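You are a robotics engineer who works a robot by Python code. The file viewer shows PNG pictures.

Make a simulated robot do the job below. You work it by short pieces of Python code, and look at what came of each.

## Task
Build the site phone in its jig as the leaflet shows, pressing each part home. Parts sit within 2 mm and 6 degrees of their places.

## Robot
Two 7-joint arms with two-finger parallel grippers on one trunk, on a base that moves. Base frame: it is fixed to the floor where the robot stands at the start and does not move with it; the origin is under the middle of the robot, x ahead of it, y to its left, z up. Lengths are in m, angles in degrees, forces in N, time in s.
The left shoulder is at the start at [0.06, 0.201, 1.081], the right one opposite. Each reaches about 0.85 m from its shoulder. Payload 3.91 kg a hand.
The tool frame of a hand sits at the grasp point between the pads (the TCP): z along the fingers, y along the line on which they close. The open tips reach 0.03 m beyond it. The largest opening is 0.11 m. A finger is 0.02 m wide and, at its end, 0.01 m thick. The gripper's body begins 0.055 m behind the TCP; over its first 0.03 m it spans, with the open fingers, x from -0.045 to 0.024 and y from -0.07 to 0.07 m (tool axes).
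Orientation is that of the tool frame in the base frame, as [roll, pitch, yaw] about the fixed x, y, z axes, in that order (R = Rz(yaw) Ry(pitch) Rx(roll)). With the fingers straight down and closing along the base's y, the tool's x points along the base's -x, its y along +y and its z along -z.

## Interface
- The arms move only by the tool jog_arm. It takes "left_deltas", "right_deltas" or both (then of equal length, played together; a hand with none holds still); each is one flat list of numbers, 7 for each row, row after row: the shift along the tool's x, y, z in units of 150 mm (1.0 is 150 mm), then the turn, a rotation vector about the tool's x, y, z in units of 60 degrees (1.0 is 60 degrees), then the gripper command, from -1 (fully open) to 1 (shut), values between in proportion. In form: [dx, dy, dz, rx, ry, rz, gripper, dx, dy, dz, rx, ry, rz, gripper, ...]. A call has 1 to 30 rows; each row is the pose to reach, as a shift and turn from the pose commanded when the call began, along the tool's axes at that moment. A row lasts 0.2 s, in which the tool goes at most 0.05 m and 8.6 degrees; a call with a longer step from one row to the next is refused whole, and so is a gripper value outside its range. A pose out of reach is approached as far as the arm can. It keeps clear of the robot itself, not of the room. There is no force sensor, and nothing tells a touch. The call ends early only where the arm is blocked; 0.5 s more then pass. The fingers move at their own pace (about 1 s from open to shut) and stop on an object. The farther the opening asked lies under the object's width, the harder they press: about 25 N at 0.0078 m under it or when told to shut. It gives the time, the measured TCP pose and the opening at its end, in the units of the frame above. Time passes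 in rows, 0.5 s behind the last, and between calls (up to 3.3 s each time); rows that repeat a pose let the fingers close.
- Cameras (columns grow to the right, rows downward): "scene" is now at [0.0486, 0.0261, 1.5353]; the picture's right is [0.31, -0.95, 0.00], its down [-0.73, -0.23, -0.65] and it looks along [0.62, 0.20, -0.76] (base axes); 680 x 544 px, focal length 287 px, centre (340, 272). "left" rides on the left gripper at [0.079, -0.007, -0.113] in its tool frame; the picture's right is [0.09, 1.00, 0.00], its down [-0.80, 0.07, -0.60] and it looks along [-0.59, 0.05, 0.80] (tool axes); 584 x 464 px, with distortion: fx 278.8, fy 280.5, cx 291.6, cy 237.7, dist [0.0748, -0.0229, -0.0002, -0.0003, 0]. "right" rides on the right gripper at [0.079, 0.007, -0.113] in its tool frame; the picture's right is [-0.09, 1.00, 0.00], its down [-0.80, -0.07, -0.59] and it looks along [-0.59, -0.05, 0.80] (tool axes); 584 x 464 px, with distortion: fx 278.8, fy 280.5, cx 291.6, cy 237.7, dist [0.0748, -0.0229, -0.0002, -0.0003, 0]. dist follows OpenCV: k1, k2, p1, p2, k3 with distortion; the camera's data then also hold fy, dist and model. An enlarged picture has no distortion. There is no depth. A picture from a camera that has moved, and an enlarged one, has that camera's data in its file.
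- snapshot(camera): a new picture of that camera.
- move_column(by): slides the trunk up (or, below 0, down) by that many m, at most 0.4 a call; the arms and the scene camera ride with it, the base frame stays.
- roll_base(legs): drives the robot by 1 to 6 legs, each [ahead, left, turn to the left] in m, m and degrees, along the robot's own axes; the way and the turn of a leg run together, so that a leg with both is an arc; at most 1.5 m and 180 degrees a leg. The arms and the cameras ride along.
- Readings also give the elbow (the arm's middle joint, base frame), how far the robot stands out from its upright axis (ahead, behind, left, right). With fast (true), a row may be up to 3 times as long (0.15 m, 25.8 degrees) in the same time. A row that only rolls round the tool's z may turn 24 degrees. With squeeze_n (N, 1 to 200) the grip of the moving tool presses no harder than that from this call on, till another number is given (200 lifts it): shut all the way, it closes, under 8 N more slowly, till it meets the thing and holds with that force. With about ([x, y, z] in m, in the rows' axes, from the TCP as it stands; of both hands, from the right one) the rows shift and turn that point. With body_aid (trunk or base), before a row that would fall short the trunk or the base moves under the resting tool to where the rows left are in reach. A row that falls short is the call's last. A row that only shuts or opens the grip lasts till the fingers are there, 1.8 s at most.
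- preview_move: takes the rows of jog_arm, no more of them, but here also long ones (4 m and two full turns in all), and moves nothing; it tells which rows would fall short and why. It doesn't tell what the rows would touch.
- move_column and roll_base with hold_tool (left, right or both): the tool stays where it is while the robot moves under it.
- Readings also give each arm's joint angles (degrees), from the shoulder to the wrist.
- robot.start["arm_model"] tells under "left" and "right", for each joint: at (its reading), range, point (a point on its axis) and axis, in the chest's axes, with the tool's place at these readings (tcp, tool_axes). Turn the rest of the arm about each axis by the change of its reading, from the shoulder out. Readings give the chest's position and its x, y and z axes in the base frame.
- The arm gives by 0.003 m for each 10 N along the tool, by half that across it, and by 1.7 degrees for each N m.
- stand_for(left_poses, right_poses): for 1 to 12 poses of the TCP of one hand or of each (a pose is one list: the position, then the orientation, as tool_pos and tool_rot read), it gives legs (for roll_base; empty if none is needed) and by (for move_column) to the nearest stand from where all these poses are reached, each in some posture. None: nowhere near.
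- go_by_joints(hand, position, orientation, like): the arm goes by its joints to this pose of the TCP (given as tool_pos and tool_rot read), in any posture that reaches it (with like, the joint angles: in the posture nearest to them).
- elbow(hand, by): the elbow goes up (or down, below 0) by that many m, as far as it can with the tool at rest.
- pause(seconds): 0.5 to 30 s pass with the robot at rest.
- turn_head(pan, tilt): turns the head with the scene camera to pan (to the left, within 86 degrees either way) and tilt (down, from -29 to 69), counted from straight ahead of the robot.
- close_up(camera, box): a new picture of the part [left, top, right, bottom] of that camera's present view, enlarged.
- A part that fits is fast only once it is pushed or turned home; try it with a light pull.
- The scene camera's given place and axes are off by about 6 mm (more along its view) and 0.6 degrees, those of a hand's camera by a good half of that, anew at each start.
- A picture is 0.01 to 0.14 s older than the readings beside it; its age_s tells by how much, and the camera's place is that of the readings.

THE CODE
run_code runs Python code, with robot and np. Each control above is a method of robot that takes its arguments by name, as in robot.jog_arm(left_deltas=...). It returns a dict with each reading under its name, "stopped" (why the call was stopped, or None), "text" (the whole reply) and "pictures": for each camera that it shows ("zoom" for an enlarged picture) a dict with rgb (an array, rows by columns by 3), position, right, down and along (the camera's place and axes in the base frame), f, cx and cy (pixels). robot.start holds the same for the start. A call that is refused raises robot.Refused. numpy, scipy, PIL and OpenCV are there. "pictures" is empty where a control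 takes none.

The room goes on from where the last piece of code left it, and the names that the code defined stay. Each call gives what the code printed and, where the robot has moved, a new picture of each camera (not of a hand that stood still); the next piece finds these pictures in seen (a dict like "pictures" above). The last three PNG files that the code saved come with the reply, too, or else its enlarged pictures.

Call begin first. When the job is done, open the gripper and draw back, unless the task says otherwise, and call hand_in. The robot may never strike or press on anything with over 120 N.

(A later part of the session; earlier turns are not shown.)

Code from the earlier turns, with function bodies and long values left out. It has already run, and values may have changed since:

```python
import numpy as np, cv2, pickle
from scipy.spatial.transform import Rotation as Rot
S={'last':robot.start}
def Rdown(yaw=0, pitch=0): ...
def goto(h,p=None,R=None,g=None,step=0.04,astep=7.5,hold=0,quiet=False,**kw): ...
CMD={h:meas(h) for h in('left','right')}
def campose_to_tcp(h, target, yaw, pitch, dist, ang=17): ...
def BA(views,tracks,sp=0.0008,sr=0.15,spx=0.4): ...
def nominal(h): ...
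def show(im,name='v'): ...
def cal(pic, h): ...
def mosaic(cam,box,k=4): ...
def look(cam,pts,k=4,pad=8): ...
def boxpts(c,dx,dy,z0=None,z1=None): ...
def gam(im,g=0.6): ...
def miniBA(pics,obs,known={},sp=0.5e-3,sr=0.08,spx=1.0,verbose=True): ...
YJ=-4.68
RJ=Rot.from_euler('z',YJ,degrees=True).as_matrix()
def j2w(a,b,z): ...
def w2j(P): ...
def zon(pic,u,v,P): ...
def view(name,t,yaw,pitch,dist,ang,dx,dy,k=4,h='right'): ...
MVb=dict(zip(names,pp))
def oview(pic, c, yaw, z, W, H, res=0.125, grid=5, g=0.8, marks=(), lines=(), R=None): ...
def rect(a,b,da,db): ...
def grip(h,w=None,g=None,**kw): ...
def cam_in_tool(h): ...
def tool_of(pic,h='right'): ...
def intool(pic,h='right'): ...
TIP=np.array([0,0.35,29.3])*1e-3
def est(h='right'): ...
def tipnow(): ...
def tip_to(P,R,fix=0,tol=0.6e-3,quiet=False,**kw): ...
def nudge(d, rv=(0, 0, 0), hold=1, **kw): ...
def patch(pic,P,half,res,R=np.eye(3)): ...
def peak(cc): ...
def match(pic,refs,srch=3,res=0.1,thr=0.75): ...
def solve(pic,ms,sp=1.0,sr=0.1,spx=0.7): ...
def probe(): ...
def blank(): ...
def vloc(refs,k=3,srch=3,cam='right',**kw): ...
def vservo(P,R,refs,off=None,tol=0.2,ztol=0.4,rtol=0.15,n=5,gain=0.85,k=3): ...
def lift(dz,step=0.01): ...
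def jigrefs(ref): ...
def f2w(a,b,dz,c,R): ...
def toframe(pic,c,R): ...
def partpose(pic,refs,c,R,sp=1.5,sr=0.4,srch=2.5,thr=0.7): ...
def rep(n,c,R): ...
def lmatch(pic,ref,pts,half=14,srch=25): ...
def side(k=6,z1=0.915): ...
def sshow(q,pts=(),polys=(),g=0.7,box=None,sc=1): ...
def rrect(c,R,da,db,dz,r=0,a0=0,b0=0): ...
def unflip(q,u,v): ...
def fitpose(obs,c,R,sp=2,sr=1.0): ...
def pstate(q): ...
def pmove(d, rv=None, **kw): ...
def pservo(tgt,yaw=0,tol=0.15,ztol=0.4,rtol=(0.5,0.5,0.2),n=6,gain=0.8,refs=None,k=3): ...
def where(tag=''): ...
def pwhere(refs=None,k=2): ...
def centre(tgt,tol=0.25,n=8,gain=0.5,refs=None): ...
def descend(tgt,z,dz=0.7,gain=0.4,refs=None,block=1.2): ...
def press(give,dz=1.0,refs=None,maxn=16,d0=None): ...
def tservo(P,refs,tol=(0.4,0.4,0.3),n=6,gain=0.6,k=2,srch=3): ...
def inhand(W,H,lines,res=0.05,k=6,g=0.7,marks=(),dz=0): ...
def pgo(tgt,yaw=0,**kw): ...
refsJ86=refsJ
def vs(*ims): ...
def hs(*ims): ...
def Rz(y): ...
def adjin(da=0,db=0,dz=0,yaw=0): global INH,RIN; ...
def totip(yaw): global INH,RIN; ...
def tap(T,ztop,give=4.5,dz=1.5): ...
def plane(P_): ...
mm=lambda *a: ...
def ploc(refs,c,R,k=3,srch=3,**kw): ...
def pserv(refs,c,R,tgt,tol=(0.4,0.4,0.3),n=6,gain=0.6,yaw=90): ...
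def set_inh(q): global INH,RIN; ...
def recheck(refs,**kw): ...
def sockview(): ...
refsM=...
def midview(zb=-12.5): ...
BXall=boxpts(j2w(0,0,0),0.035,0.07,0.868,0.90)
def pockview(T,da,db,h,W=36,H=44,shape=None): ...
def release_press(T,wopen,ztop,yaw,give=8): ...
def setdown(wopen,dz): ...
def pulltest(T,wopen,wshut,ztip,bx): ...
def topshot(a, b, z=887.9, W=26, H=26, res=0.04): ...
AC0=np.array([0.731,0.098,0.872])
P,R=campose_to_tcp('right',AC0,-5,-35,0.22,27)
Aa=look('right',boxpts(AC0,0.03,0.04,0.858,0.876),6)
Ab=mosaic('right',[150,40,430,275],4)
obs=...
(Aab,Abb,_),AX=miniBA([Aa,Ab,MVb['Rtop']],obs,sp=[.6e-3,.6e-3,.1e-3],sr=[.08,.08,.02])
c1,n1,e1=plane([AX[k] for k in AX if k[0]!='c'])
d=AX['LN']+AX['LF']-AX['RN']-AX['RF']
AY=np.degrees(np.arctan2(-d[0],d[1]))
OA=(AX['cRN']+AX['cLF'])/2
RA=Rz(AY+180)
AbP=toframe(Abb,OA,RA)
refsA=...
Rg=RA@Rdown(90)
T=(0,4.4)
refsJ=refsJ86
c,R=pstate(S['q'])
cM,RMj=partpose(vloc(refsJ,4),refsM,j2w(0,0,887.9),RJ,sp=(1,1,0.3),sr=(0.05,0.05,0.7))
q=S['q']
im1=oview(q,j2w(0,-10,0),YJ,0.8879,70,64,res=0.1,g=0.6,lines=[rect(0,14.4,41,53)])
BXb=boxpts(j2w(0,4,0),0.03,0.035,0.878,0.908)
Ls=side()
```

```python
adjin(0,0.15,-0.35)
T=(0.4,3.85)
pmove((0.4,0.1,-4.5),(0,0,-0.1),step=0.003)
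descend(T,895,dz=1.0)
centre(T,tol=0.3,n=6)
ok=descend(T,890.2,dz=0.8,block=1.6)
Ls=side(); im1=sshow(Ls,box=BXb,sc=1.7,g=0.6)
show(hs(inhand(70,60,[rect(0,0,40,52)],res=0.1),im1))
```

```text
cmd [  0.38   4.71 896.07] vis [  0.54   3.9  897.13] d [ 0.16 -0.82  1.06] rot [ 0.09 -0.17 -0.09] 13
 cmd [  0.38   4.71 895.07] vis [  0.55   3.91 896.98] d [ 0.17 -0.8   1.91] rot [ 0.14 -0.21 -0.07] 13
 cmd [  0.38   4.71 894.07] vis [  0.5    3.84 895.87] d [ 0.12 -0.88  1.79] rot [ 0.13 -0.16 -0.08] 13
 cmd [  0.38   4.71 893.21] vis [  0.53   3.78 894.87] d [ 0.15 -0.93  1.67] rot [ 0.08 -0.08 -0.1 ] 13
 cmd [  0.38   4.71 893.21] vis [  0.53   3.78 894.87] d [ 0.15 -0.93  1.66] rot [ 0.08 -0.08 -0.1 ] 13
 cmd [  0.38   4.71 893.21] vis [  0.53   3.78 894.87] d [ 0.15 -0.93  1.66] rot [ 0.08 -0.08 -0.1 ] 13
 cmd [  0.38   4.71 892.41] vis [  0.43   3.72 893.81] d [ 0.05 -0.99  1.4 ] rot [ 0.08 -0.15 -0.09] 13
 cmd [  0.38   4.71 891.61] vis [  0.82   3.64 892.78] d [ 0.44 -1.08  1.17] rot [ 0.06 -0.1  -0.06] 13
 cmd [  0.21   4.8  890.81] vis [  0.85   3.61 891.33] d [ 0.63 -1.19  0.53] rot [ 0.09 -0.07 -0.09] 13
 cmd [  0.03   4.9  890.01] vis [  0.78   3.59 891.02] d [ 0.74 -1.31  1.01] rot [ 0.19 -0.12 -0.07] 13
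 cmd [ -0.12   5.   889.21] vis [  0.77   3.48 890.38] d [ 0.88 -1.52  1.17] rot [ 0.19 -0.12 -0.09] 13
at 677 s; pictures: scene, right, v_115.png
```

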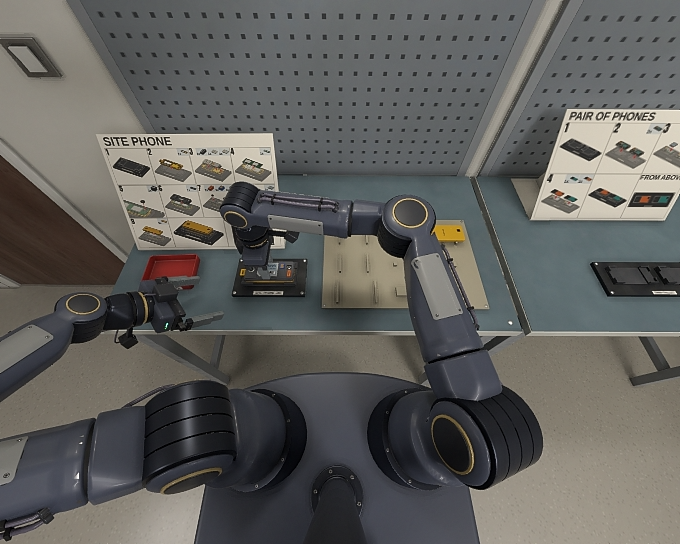

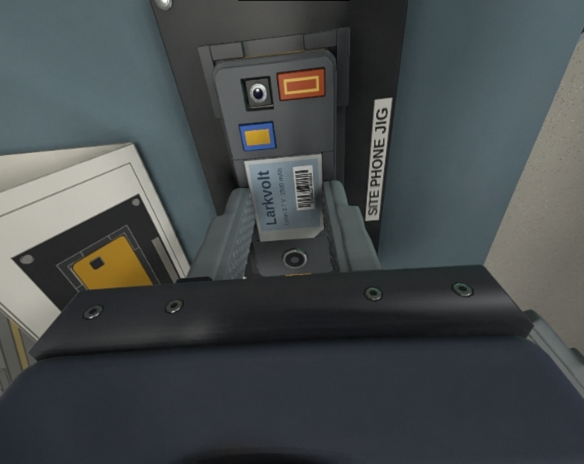

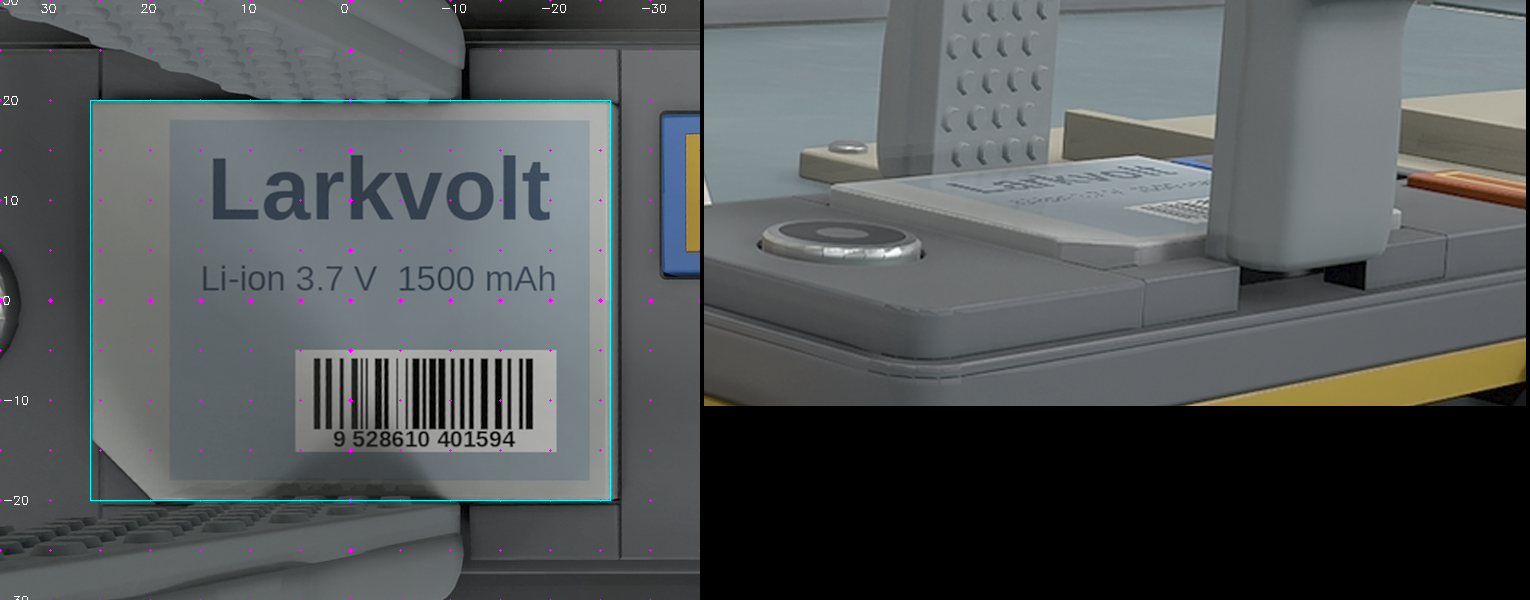

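```python
print(T)
v,cc=pwhere()
Ls=side(); im1=sshow(Ls,box=BXall,sc=1.0,g=0.6)
v,cc=press(8,dz=1.0,d0=1.0)
Ls=side(); im2=sshow(Ls,box=BXall,sc=1.0,g=0.6)
show(vs(im1,im2))
```

```text
(0.4, 3.85)
 cmd [ -0.12   5.   889.21] vis [  0.76   3.48 890.38] d [ 0.88 -1.52  1.17] rot [ 0.19 -0.12 -0.09] 13
 cmd [ -0.12   5.   889.21] vis [  0.76   3.48 890.38] d [ 0.88 -1.52  1.17] rot [ 0.19 -0.12 -0.09] 13
 cmd [ -0.12   5.   888.21] vis [  0.68   3.55 889.62] d [ 0.8  -1.45  1.41] rot [ 0.15 -0.1  -0.09] 13
 cmd [ -0.12   5.   887.21] vis [  0.56   3.68 889.62] d [ 0.67 -1.32  2.41] rot [-0.    0.08 -0.11] 13
 cmd [ -0.12   5.   886.21] vis [  0.48   3.65 889.72] d [ 0.6  -1.35  3.51] rot [ 0.11 -0.04 -0.12] 13
 cmd [ -0.12   5.   885.21] vis [  0.34   3.65 889.7 ] d [ 0.46 -1.35  4.49] rot [ 0.1  -0.02 -0.12] 13
 cmd [ -0.12   5.   884.21] vis [  0.33   3.67 889.67] d [ 0.44 -1.33  5.47] rot [ 0.11  0.04 -0.11] 13
 cmd [ -0.12   5.   883.21] vis [  0.35   3.69 889.65] d [ 0.47 -1.31  6.44] rot [ 0.11  0.05 -0.11] 12
 cmd [ -0.12   5.   882.21] vis [  0.35   3.72 889.62] d [ 0.47 -1.28  7.41] rot [ 0.11  0.05 -0.11] 12
 cmd [ -0.12   5.   881.21] vis [  0.37   3.76 889.62] d [ 0.48 -1.25  8.42] rot [ 0.13  0.03 -0.1 ] 12
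 cmd [ -0.12   5.   880.21] vis [  0.36   3.82 889.58] d [ 0.48 -1.18  9.37] rot [ 0.15  0.01 -0.1 ] 13
at 681 s; pictures: scene, v_116.png
```

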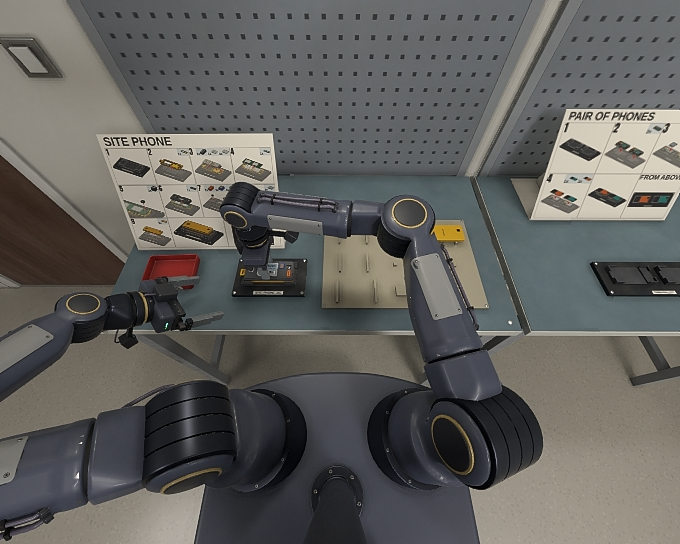

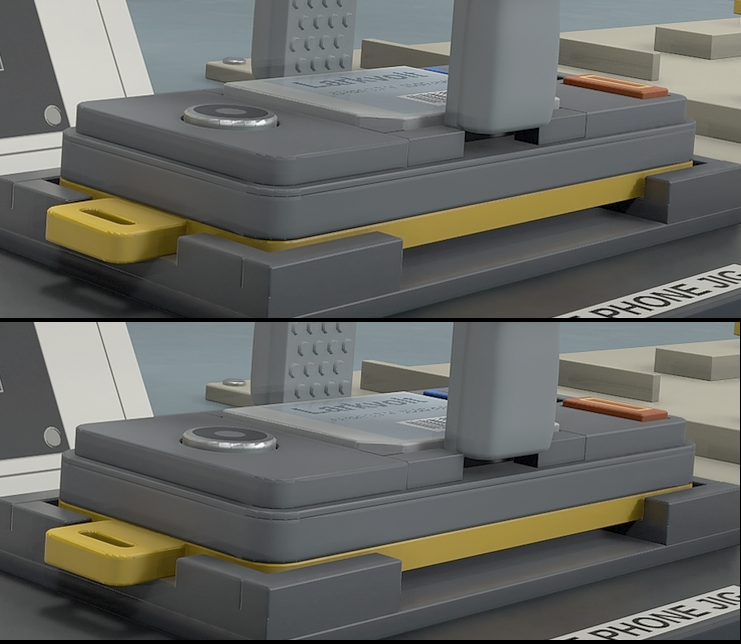

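```python
pmove((0.3,-0.6,8.0),step=0.002); v0,cc=pwhere()
Ls=side(); im1=sshow(Ls,box=BXall,sc=1.0,g=0.6)
tot=0
while tot<4.5:
    pmove((0,0,1.0),step=0.001); tot+=1; v,cc=pwhere()
    if v[2]-v0[2]>1.3: break
Ls=side(); im2=sshow(Ls,box=BXall,sc=1.0,g=0.6)
show(vs(im1,im2)); print(tot)
```

```text
cmd [  0.18   4.4  888.21] vis [  0.34   3.62 889.72] d [ 0.15 -0.78  1.52] rot [ 0.2   0.06 -0.07] 13
 cmd [  0.18   4.4  889.21] vis [  0.22   3.57 889.85] d [ 0.04 -0.83  0.64] rot [ 0.29 -0.   -0.05] 13
 cmd [  0.18   4.4  890.21] vis [  0.07   3.55 890.24] d [-0.11 -0.86  0.03] rot [ 0.38 -0.03 -0.05] 13
 cmd [  0.18   4.4  891.21] vis [ -0.14   3.54 890.49] d [-0.32 -0.87 -0.72] rot [ 0.38 -0.06 -0.04] 13
 cmd [  0.18   4.4  892.21] vis [  0.15   3.52 892.  ] d [-0.03 -0.88 -0.21] rot [ 0.44  0.06 -0.07] 13
4
at 687 s; pictures: scene, v_117.png
```

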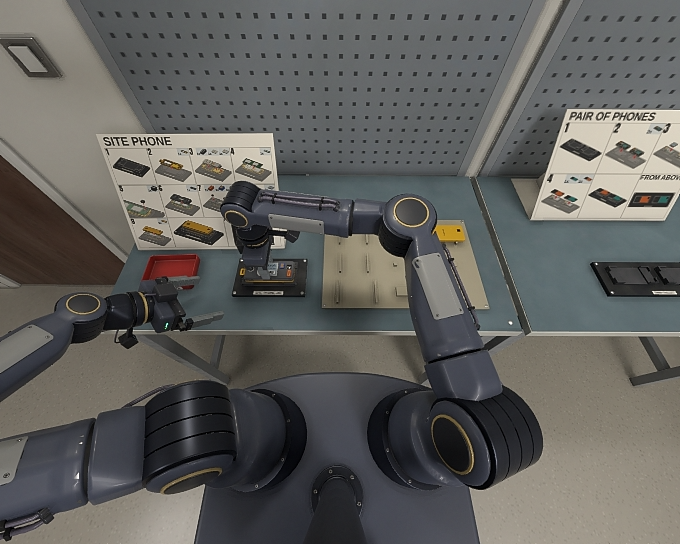

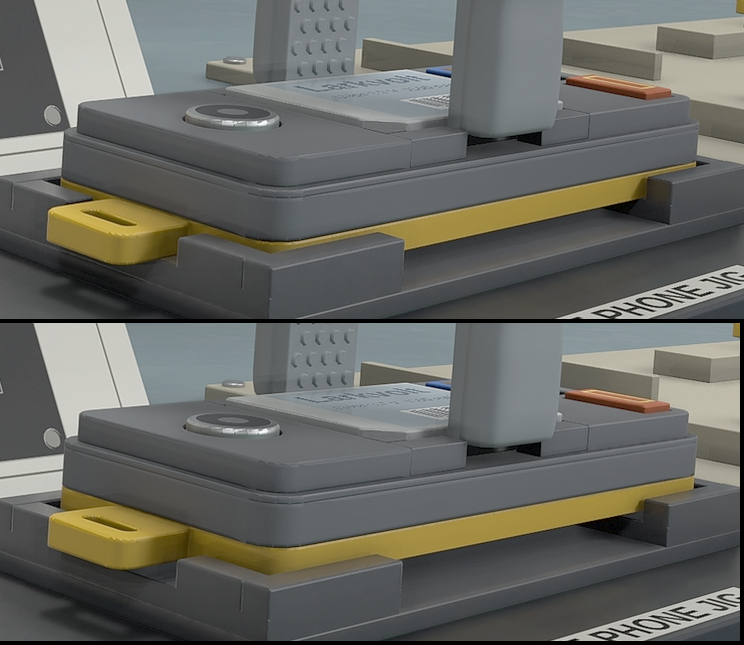

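```python
pmove((0.1,0,-2.0),step=0.001); pwhere()
pmove((0,0,-2.5),step=0.001); pwhere()
pmove((0,0,0.5),step=0.001)
grip('right',0.046,squeeze_n=25)
pmove((0,0,10),step=0.004); pmove((0,0,35),step=0.015)
Ls=side(); im1=sshow(Ls,box=BXall,sc=1.0,g=0.6); show(im1)
```

```text
cmd [  0.28   4.4  890.21] vis [  0.46   3.58 891.49] d [ 0.18 -0.82  1.29] rot [ 0.26  0.01 -0.05] 13
 cmd [  0.28   4.4  887.71] vis [  0.22   3.6  889.79] d [-0.06 -0.8   2.08] rot [ 0.2  -0.03 -0.07] 13
width 0.0462 None
at 693 s; pictures: scene, right, v_118.png
```

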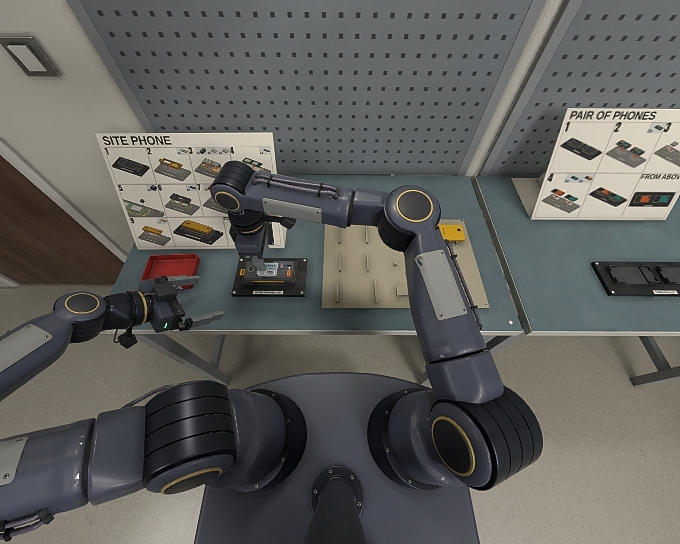

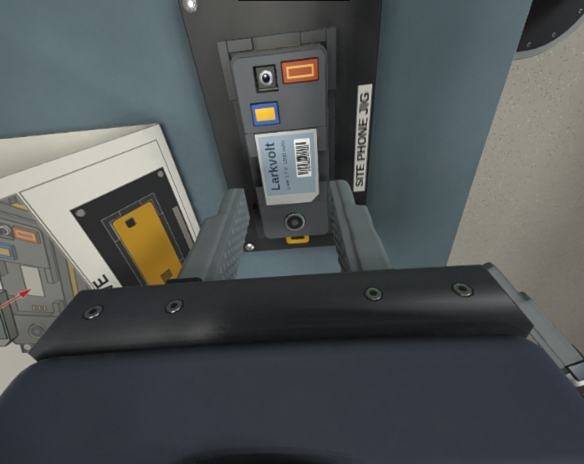

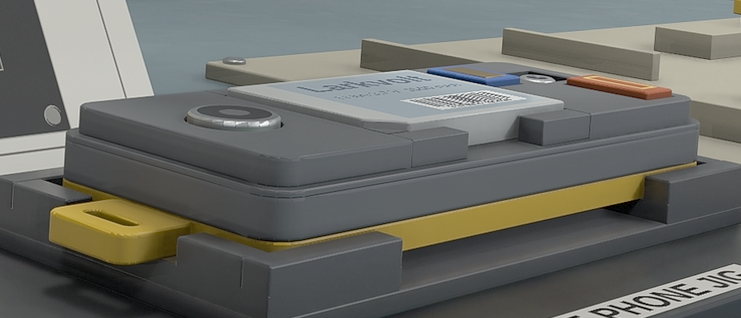

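```python
q=vloc(refsJ,4); print(q['n'])
cM,RM=partpose(q,refsM,j2w(0,0,887.9),RJ,sp=[1.5,1.5,0.3],sr=[0.1,0.1,0.6]); rep('mid',cM,RM)
show(oview(q,cM,0,cM[2],150,80,res=0.15,lines=[rect(0,0,52,124)],R=RM,g=0.7))
S['phone8']=q
print(list(S.keys())); print(MVb.keys())
```

```text
14
  part: n 6 res [0.8 3.6 3.3 0.7 0.6 1.2] shift [-0.49 -0.34  0.2 ] turn [-0.02  0.   -0.15]
mid [ -0.49  -0.34 888.1 ] rot [-0.02  0.   -0.15]
['last', 'q', 'ih', 'qp', 'phone8']
dict_keys(['Ltop', 'Lfront', 'Rfront', 'Rtop', 'Ntop', 'Fside'])
at 693 s; pictures: v_119.png
```

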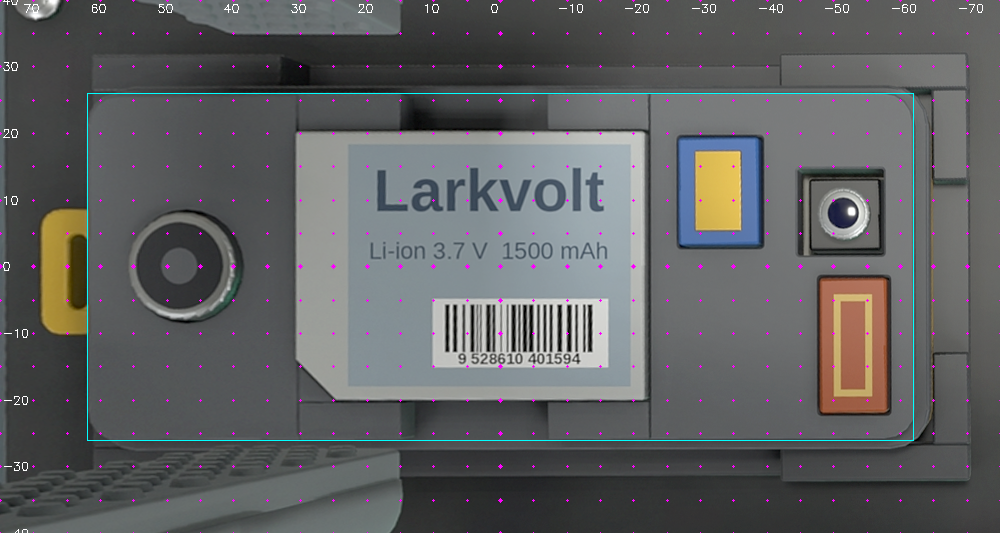

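```python
lift(0.06,step=0.03)
grip('right',0.1,squeeze_n=25)
C0=np.array([0.7185,-0.035,0.874])
CV={}
p,R=campose_to_tcp('right',C0,85,0,0.20,ang=22); print(p)
r=goto('right',p+[0,0,0.02],R); r=goto('right',p,R,hold=2)
CV['top']=look('right',boxpts(C0,0.045,0.085,0.86,0.876),4)
show(oview(CV['top'],C0,-5,0.874,160,90,res=0.15,lines=[rect(0,0,56,128)]))
sc=cal(robot.snapshot(camera='scene')['pictures']['scene'],'scene')
z=robot.close_up(camera='scene',box=[95,130,290,255])['pictures']['zoom']; show(z['rgb'])
```

```text
width 0.0997 None
[ 0.7258 -0.0315  0.9464]
right pos [ 0.7247 -0.0301  0.9677] rot [-180.0, 0.1, -95.1] w 0.0997 err mm [-1.1288  1.4469  1.2632] stop None
right pos [ 0.7236 -0.0316  0.9475] rot [-180.0, 0.1, -95.1] w 0.0997 err mm [-2.2288 -0.0531  1.0632] stop None
at 699 s; pictures: scene, right, v_120.png, v_121.png
```

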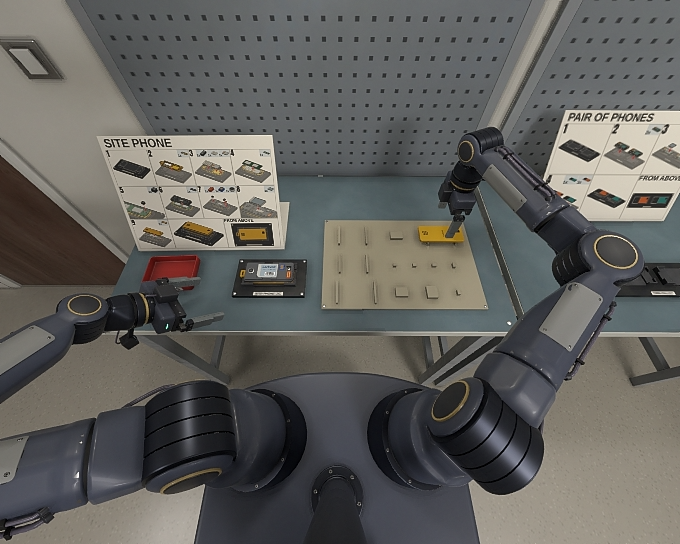

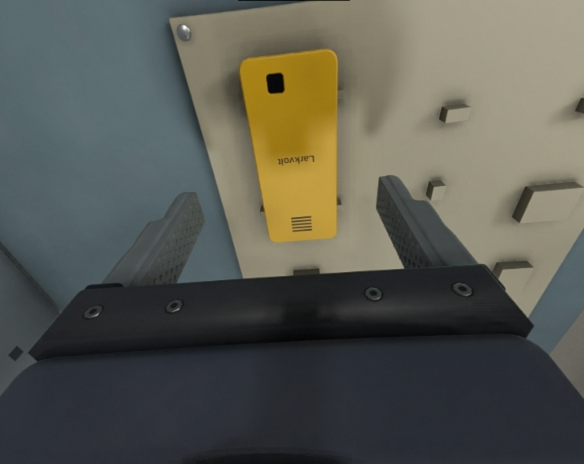

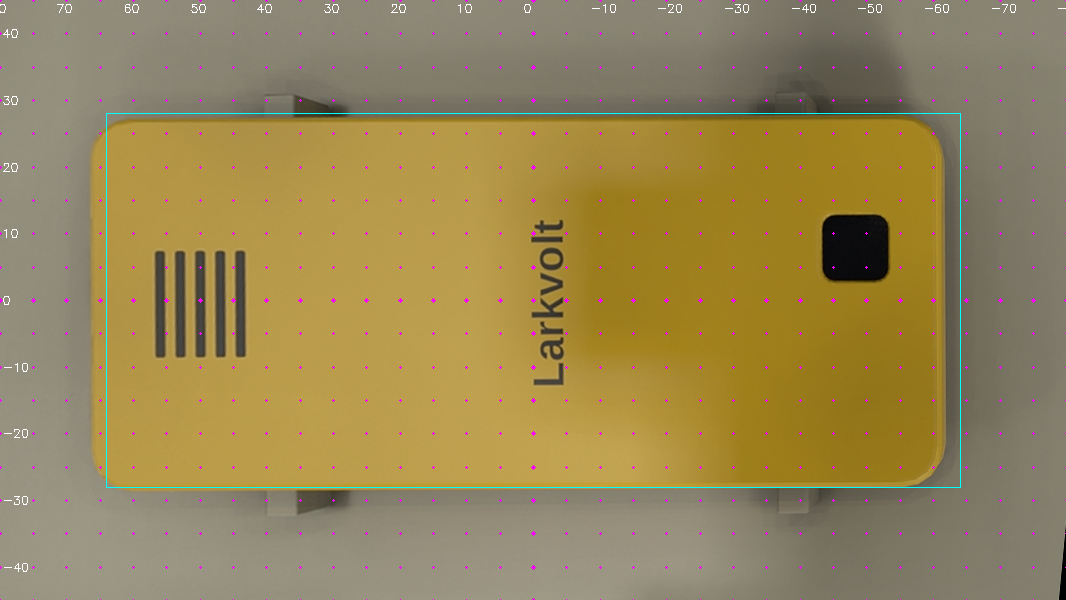

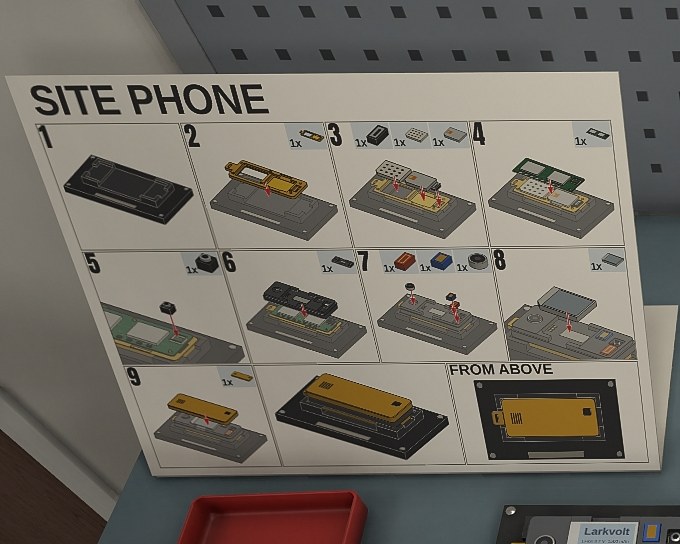

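```python
Ra=Rz(-4.9) if np.ndim(Rz(-4.9))==2 else None
C1=C0+Ra@np.array([-0.0003,0.0025,0])
p,R=campose_to_tcp('right',C1,-5,-40,0.21,ang=25); print(p, p+R@TIP)
r=goto('right',CMD['right'][0]+[-0.02,0,0.03],None)
r=goto('right',p+[0,0,0.02],R); r=goto('right',p,R,hold=2)
CV['front']=look('right',boxpts(C1,0.04,0.08,0.855,0.876),5)
q=CV['front']
im=sshow(q,polys=[rrect(C1,Ra,56,128,0,7),rrect(C1,Ra,56,128,-8,7)])[::-1,::-1]; show(im); show(gam(q['rgb'],0.8))
```

```text
[ 0.6608 -0.0345  0.927 ] [ 0.6796 -0.0358  0.9045]
right pos [ 0.7054 -0.0309  0.9791] rot [-179.9, 0.0, -95.1] w 0.0997 err mm [-0.4288  0.6469  2.6632] stop None
right pos [ 0.6583 -0.0346  0.948 ] rot [179.9, 40.2, 174.7] w 0.0997 err mm [-2.55  -0.126  1.033] stop None
right pos [ 0.659  -0.0338  0.9275] rot [-179.8, 40.1, 175.0] w 0.0997 err mm [-1.85   0.674  0.533] stop None
at 704 s; pictures: scene, right, v_122.png, v_123.png
```

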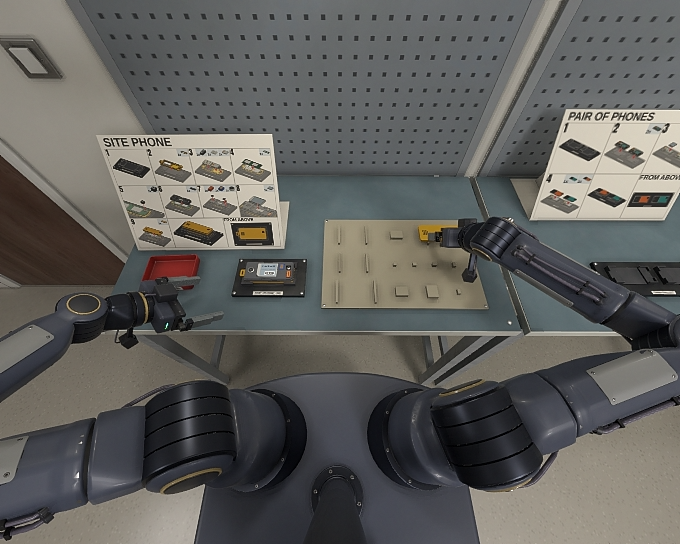

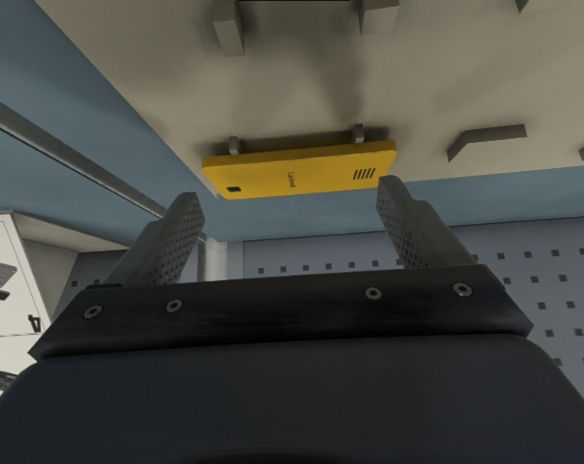

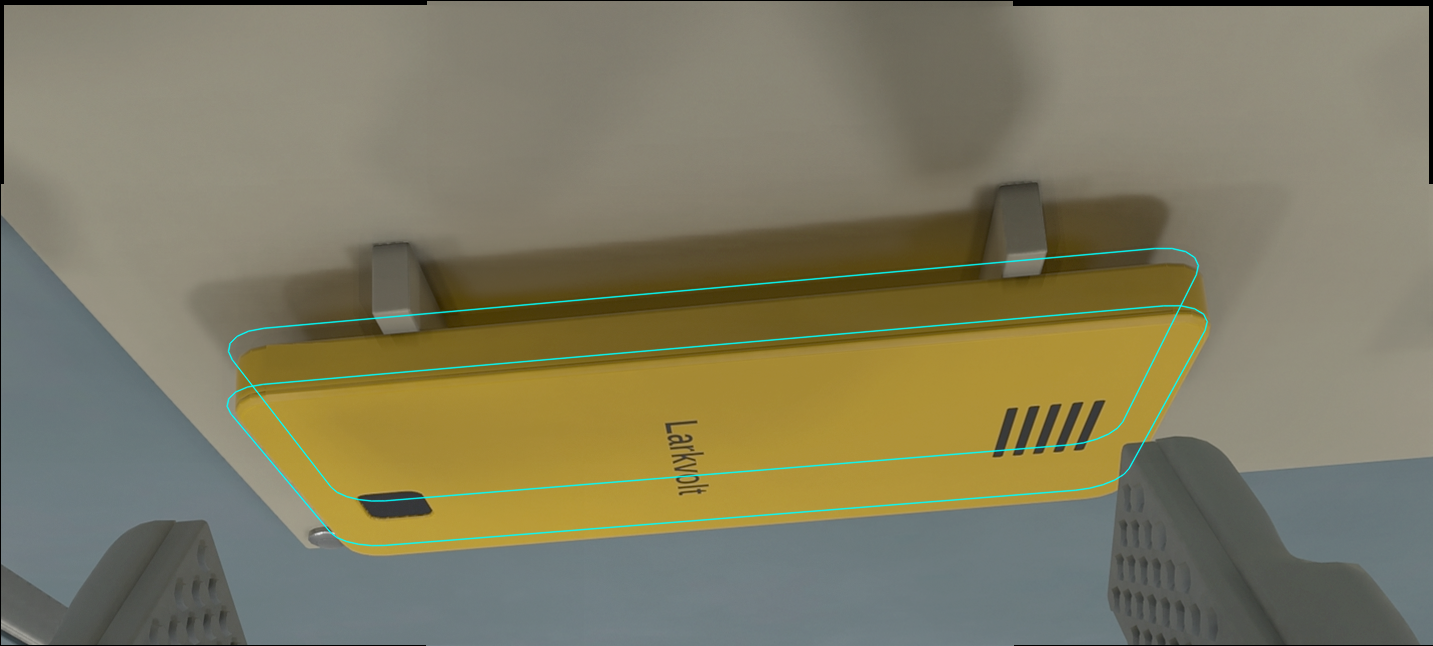

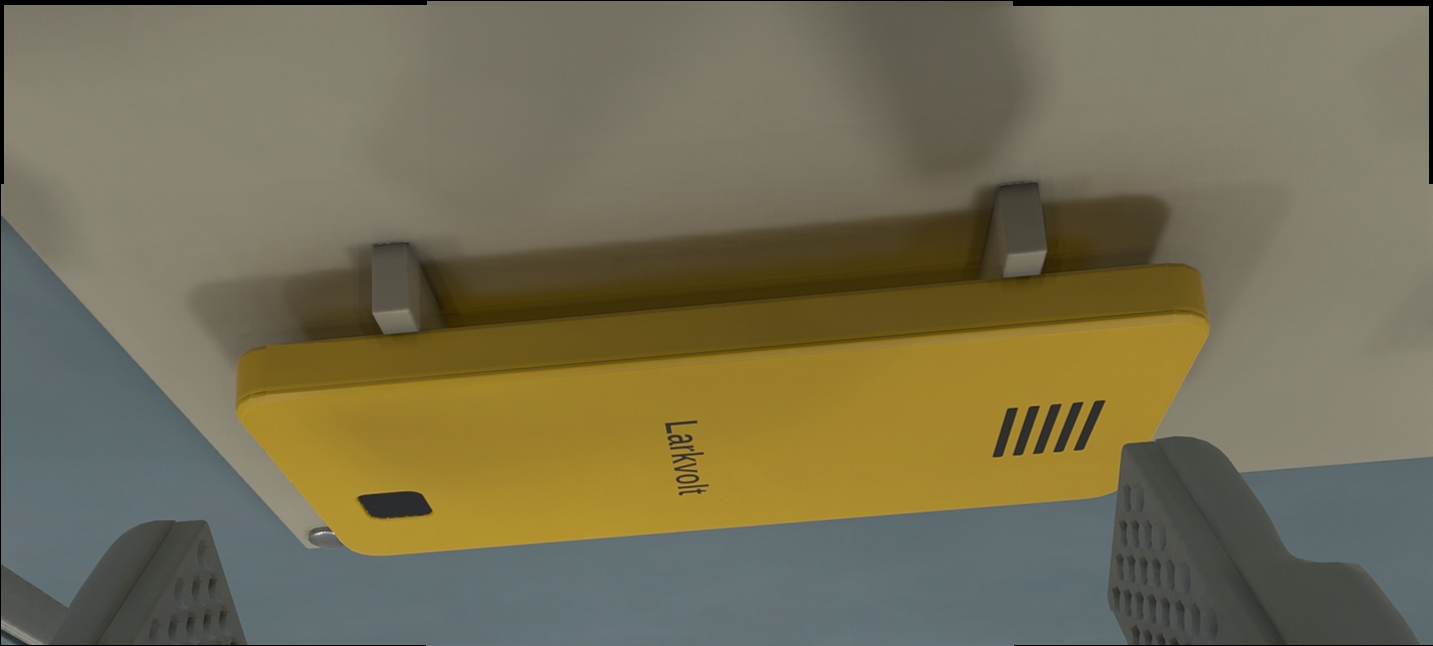

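```python
pics=[CV['top'],CV['front'],MVb['Rtop'],MVb['Rfront']]
ims=[oview(p_,C1,-4.9,0.8745,140,70,res=0.15,lines=[rect(0,0,56,128)]) for p_ in pics]
show(vs(*ims[:2])); show(vs(*ims[2:]))
```

```text
at 704 s; pictures: v_124.png, v_125.png
```

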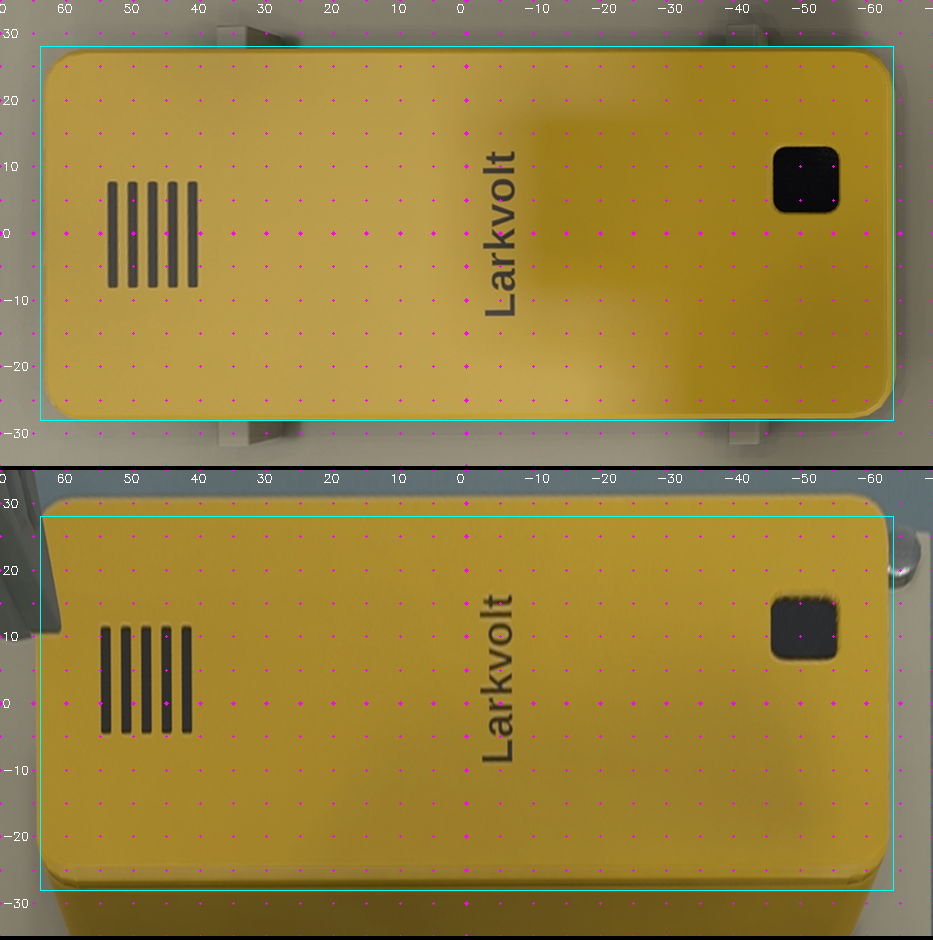

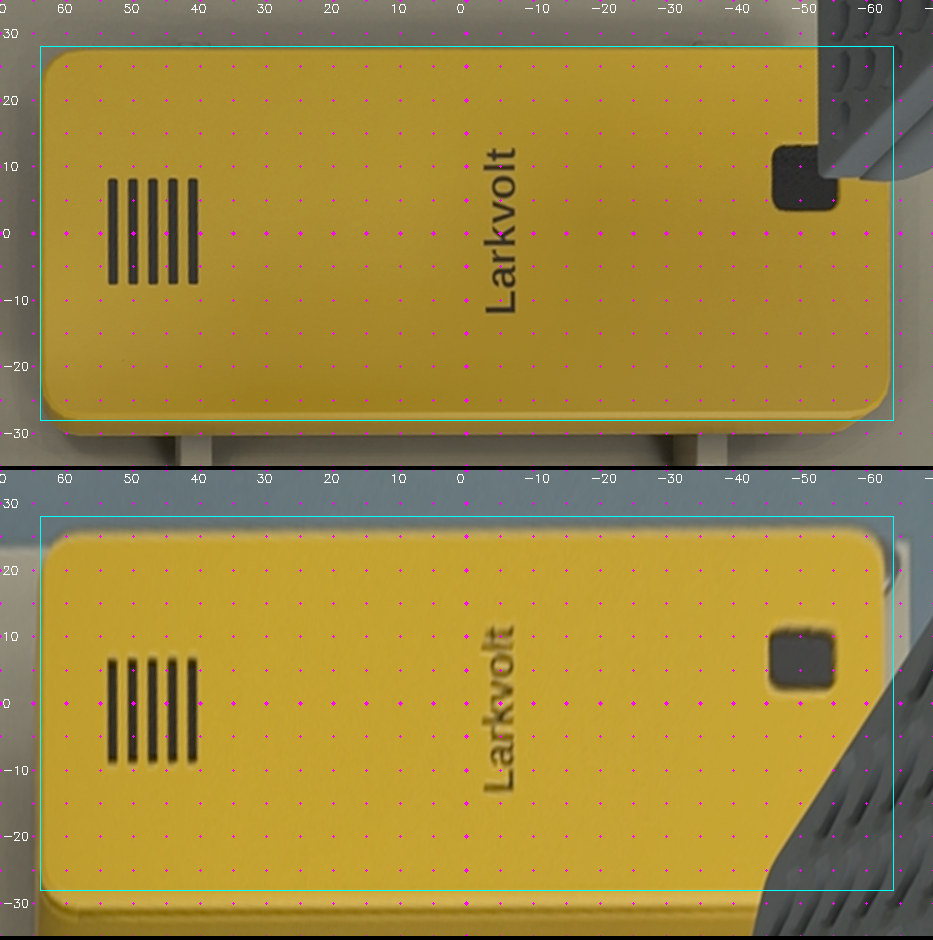

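```python
RC=Rz(-4.85); OC=C0+Ra@np.array([-0.00045,0.0030,0]); OC[2]=0.874
def ends(q,O,R,dz=-8,sc=2.0,g=0.7):
    out=[]
    for b in (58,-58):
        bx=[O+R@mm(a,b+db,z) for a in(-32,32) for db in(-10,10) for z in(1,-9)]
        out.append(sshow(q,polys=[rrect(O,R,56,128,-0.7,7),rrect(O,R,56,128,dz,7)],box=np.array(bx),sc=sc,g=g))
    return out
a_,b_=ends(CV['top'],OC,RC,sc=3); show(vs(a_,b_))
r=goto('right',CMD['right'][0]+[0,0,0.04],None)
tip_to(OC+[0,0,0.05],Rdown(85.15),hold=1)
grip('right',0.075,squeeze_n=25)
refsC=[(toframe(CV['top'],OC,RC),mm(a,b,0),h) for a,b,h in[(6,51,4),(-6,51,4),(6,42,4),(-6,42,4),(8,-5,4),(0,-5,4),(-9,-5,4),(12,-47,3),(4,-47,3),(12,-55,3),(4,-55,3)]]
```

```text
right pos [ 0.6587 -0.0357  0.9694] rot [-179.8, 40.1, 175.0] w 0.0997 err mm [-2.15  -1.226  2.433] stop None
 tip [717.6 -31.6 923.9] err [ 0.7 -0.4  0.1] rot err [-0.32 -0.23 -0.06]
width 0.0747 None
at 709 s; pictures: scene, right, v_126.png
```

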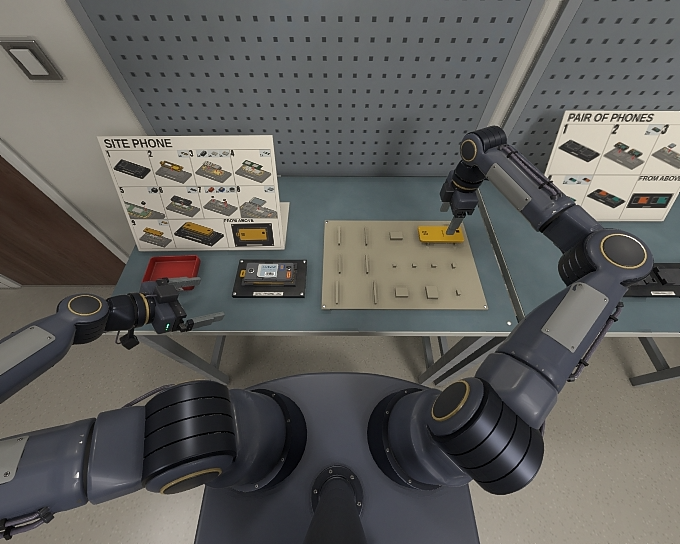

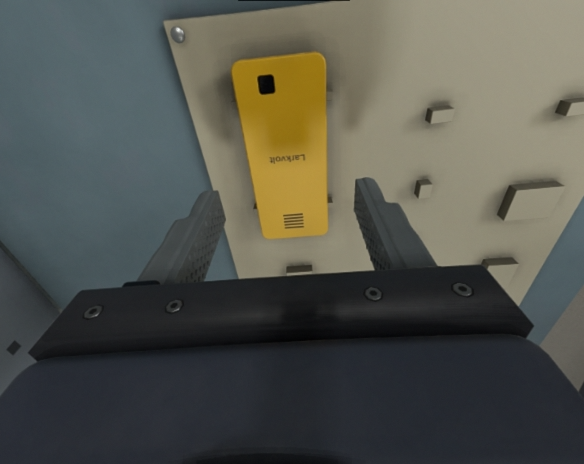

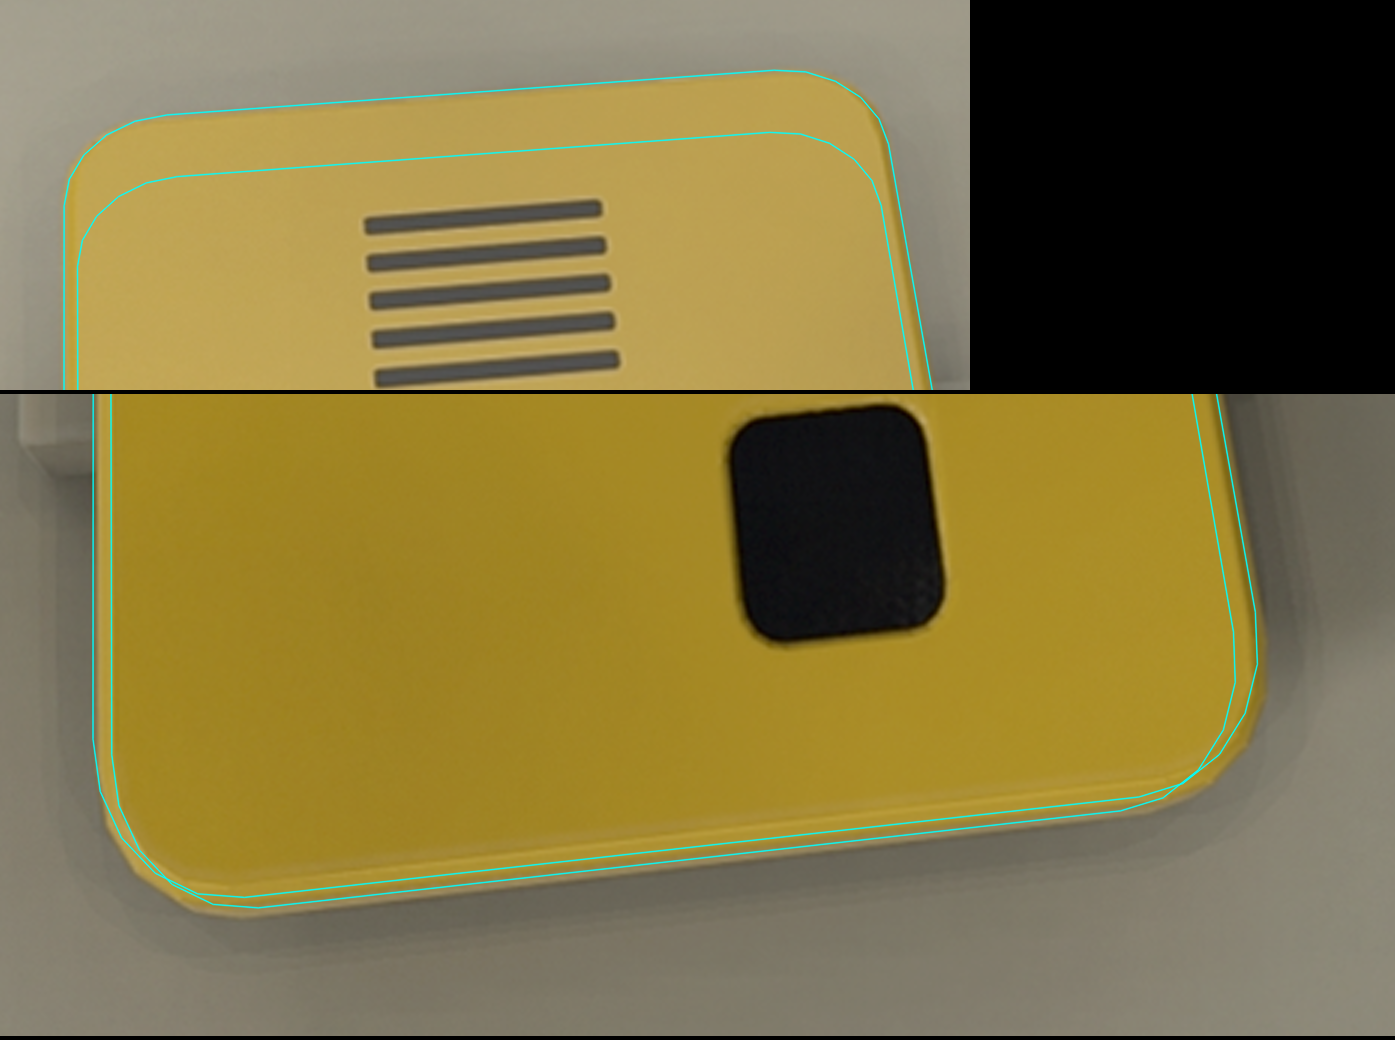

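```python
OC=OC+RC@mm(0,-0.27,0)
refsC=[(toframe(CV['top'],OC,RC),mm(a,b,0),h) for a,b,h in[(6,51,4),(-6,51,4),(6,42,4),(-6,42,4),(8,-5,4),(0,-5,4),(-9,-5,4),(12,-47,3),(4,-47,3),(12,-55,3),(4,-55,3)]]
tip_to(OC+[0,0,0.012],Rdown(85.15),hold=2,step=0.015)
q=pserv(refsC,OC,RC,(0,0,8),tol=(0.6,0.6,1.0),n=3)
nudge([0,0,-0.012],step=0.006,hold=2)
q=pserv(refsC,OC,RC,(0,0,-6.6),tol=(0.4,0.5,0.4),n=5)
```

```text
tip [716.9 -31.7 886.5] err [ 1.4 -0.5 -0.5] rot err [-0.36 -0.23  0.02]
 tip in part [-1.02 -0.7  12.33] rot [0.22 0.2  0.01] n 11 0.07
 tip in part [ 0.32 -0.4   8.82] rot [0.22 0.21 0.06] n 11 0.09
 tip in part [-0.02 -0.59 -2.92] rot [0.24 0.16 0.05] n 11 0.09
 tip in part [-0.13 -0.37 -6.84] rot [0.34 0.38 0.08] n 11 0.08
at 712 s; pictures: scene, right, 4140_zoom.png, 4143_zoom.png, 4144_zoom.png
```

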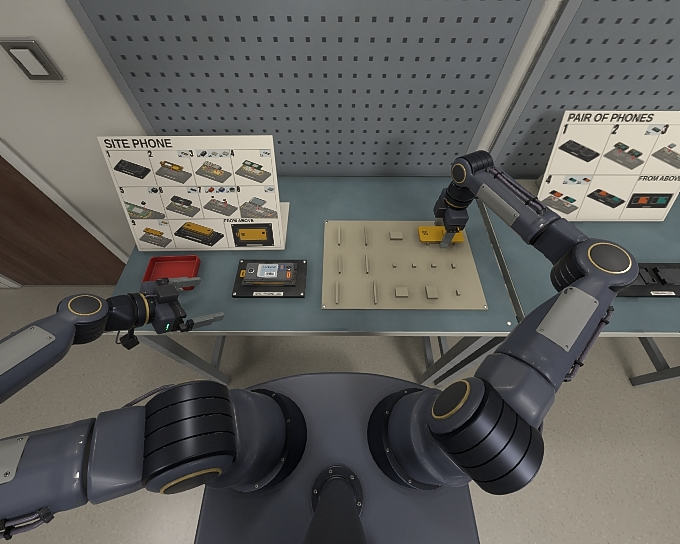

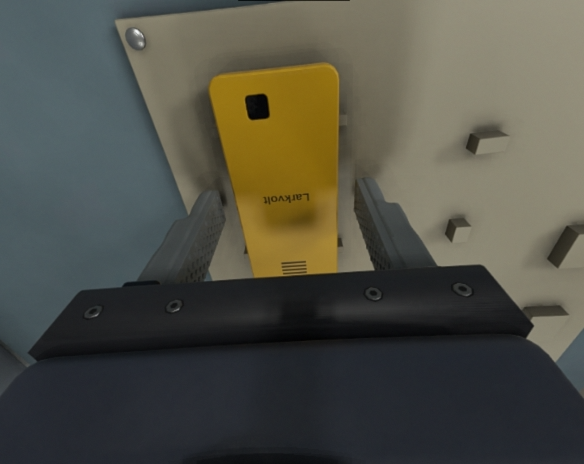

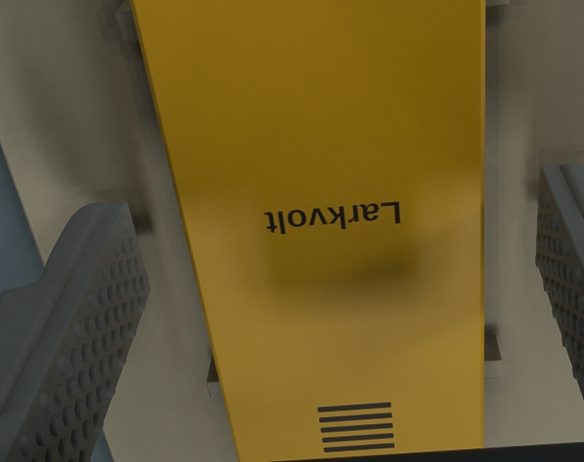

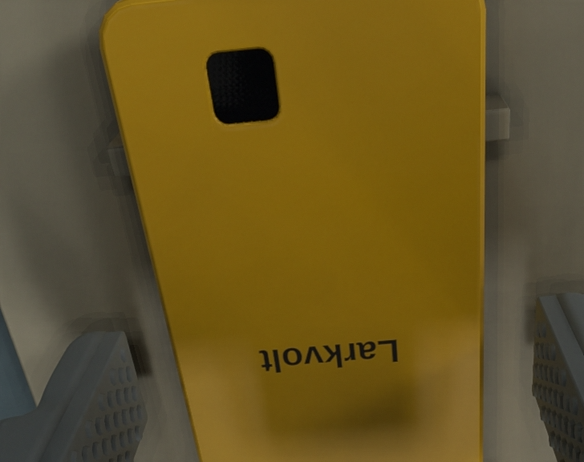

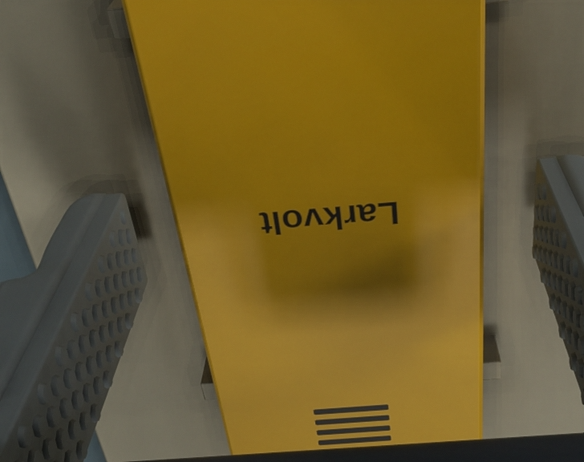

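```python
grip('right',0.059,squeeze_n=25)
grip('right',0.048,squeeze_n=25)
q=ploc(refsC,OC,RC,k=4,sr=0.3); set_inh(q); pt,Rt=tool_of(q); print('tip in part',np.round((pt+Rt@TIP)*1e3,2),np.round(Rot.from_matrix(Rt@Rdown(90).T).as_rotvec(degrees=True),2),q['n'])
lift(0.008,step=0.004); lift(0.05,step=0.02)
q=recheck(refsC)
show(inhand(140,70,[rect(0,0,56,128)],res=0.14,k=4))
```

```text
width 0.0586 None
width 0.0551 None
tip in part [ 0.11 -0.48 -7.24] [0.03 0.12 0.15] 9
 in-hand change [-0.03 -0.03  0.07] [-0.04 -0.02  0.04] n 9 0.16
at 716 s; pictures: scene, right, v_127.png
```

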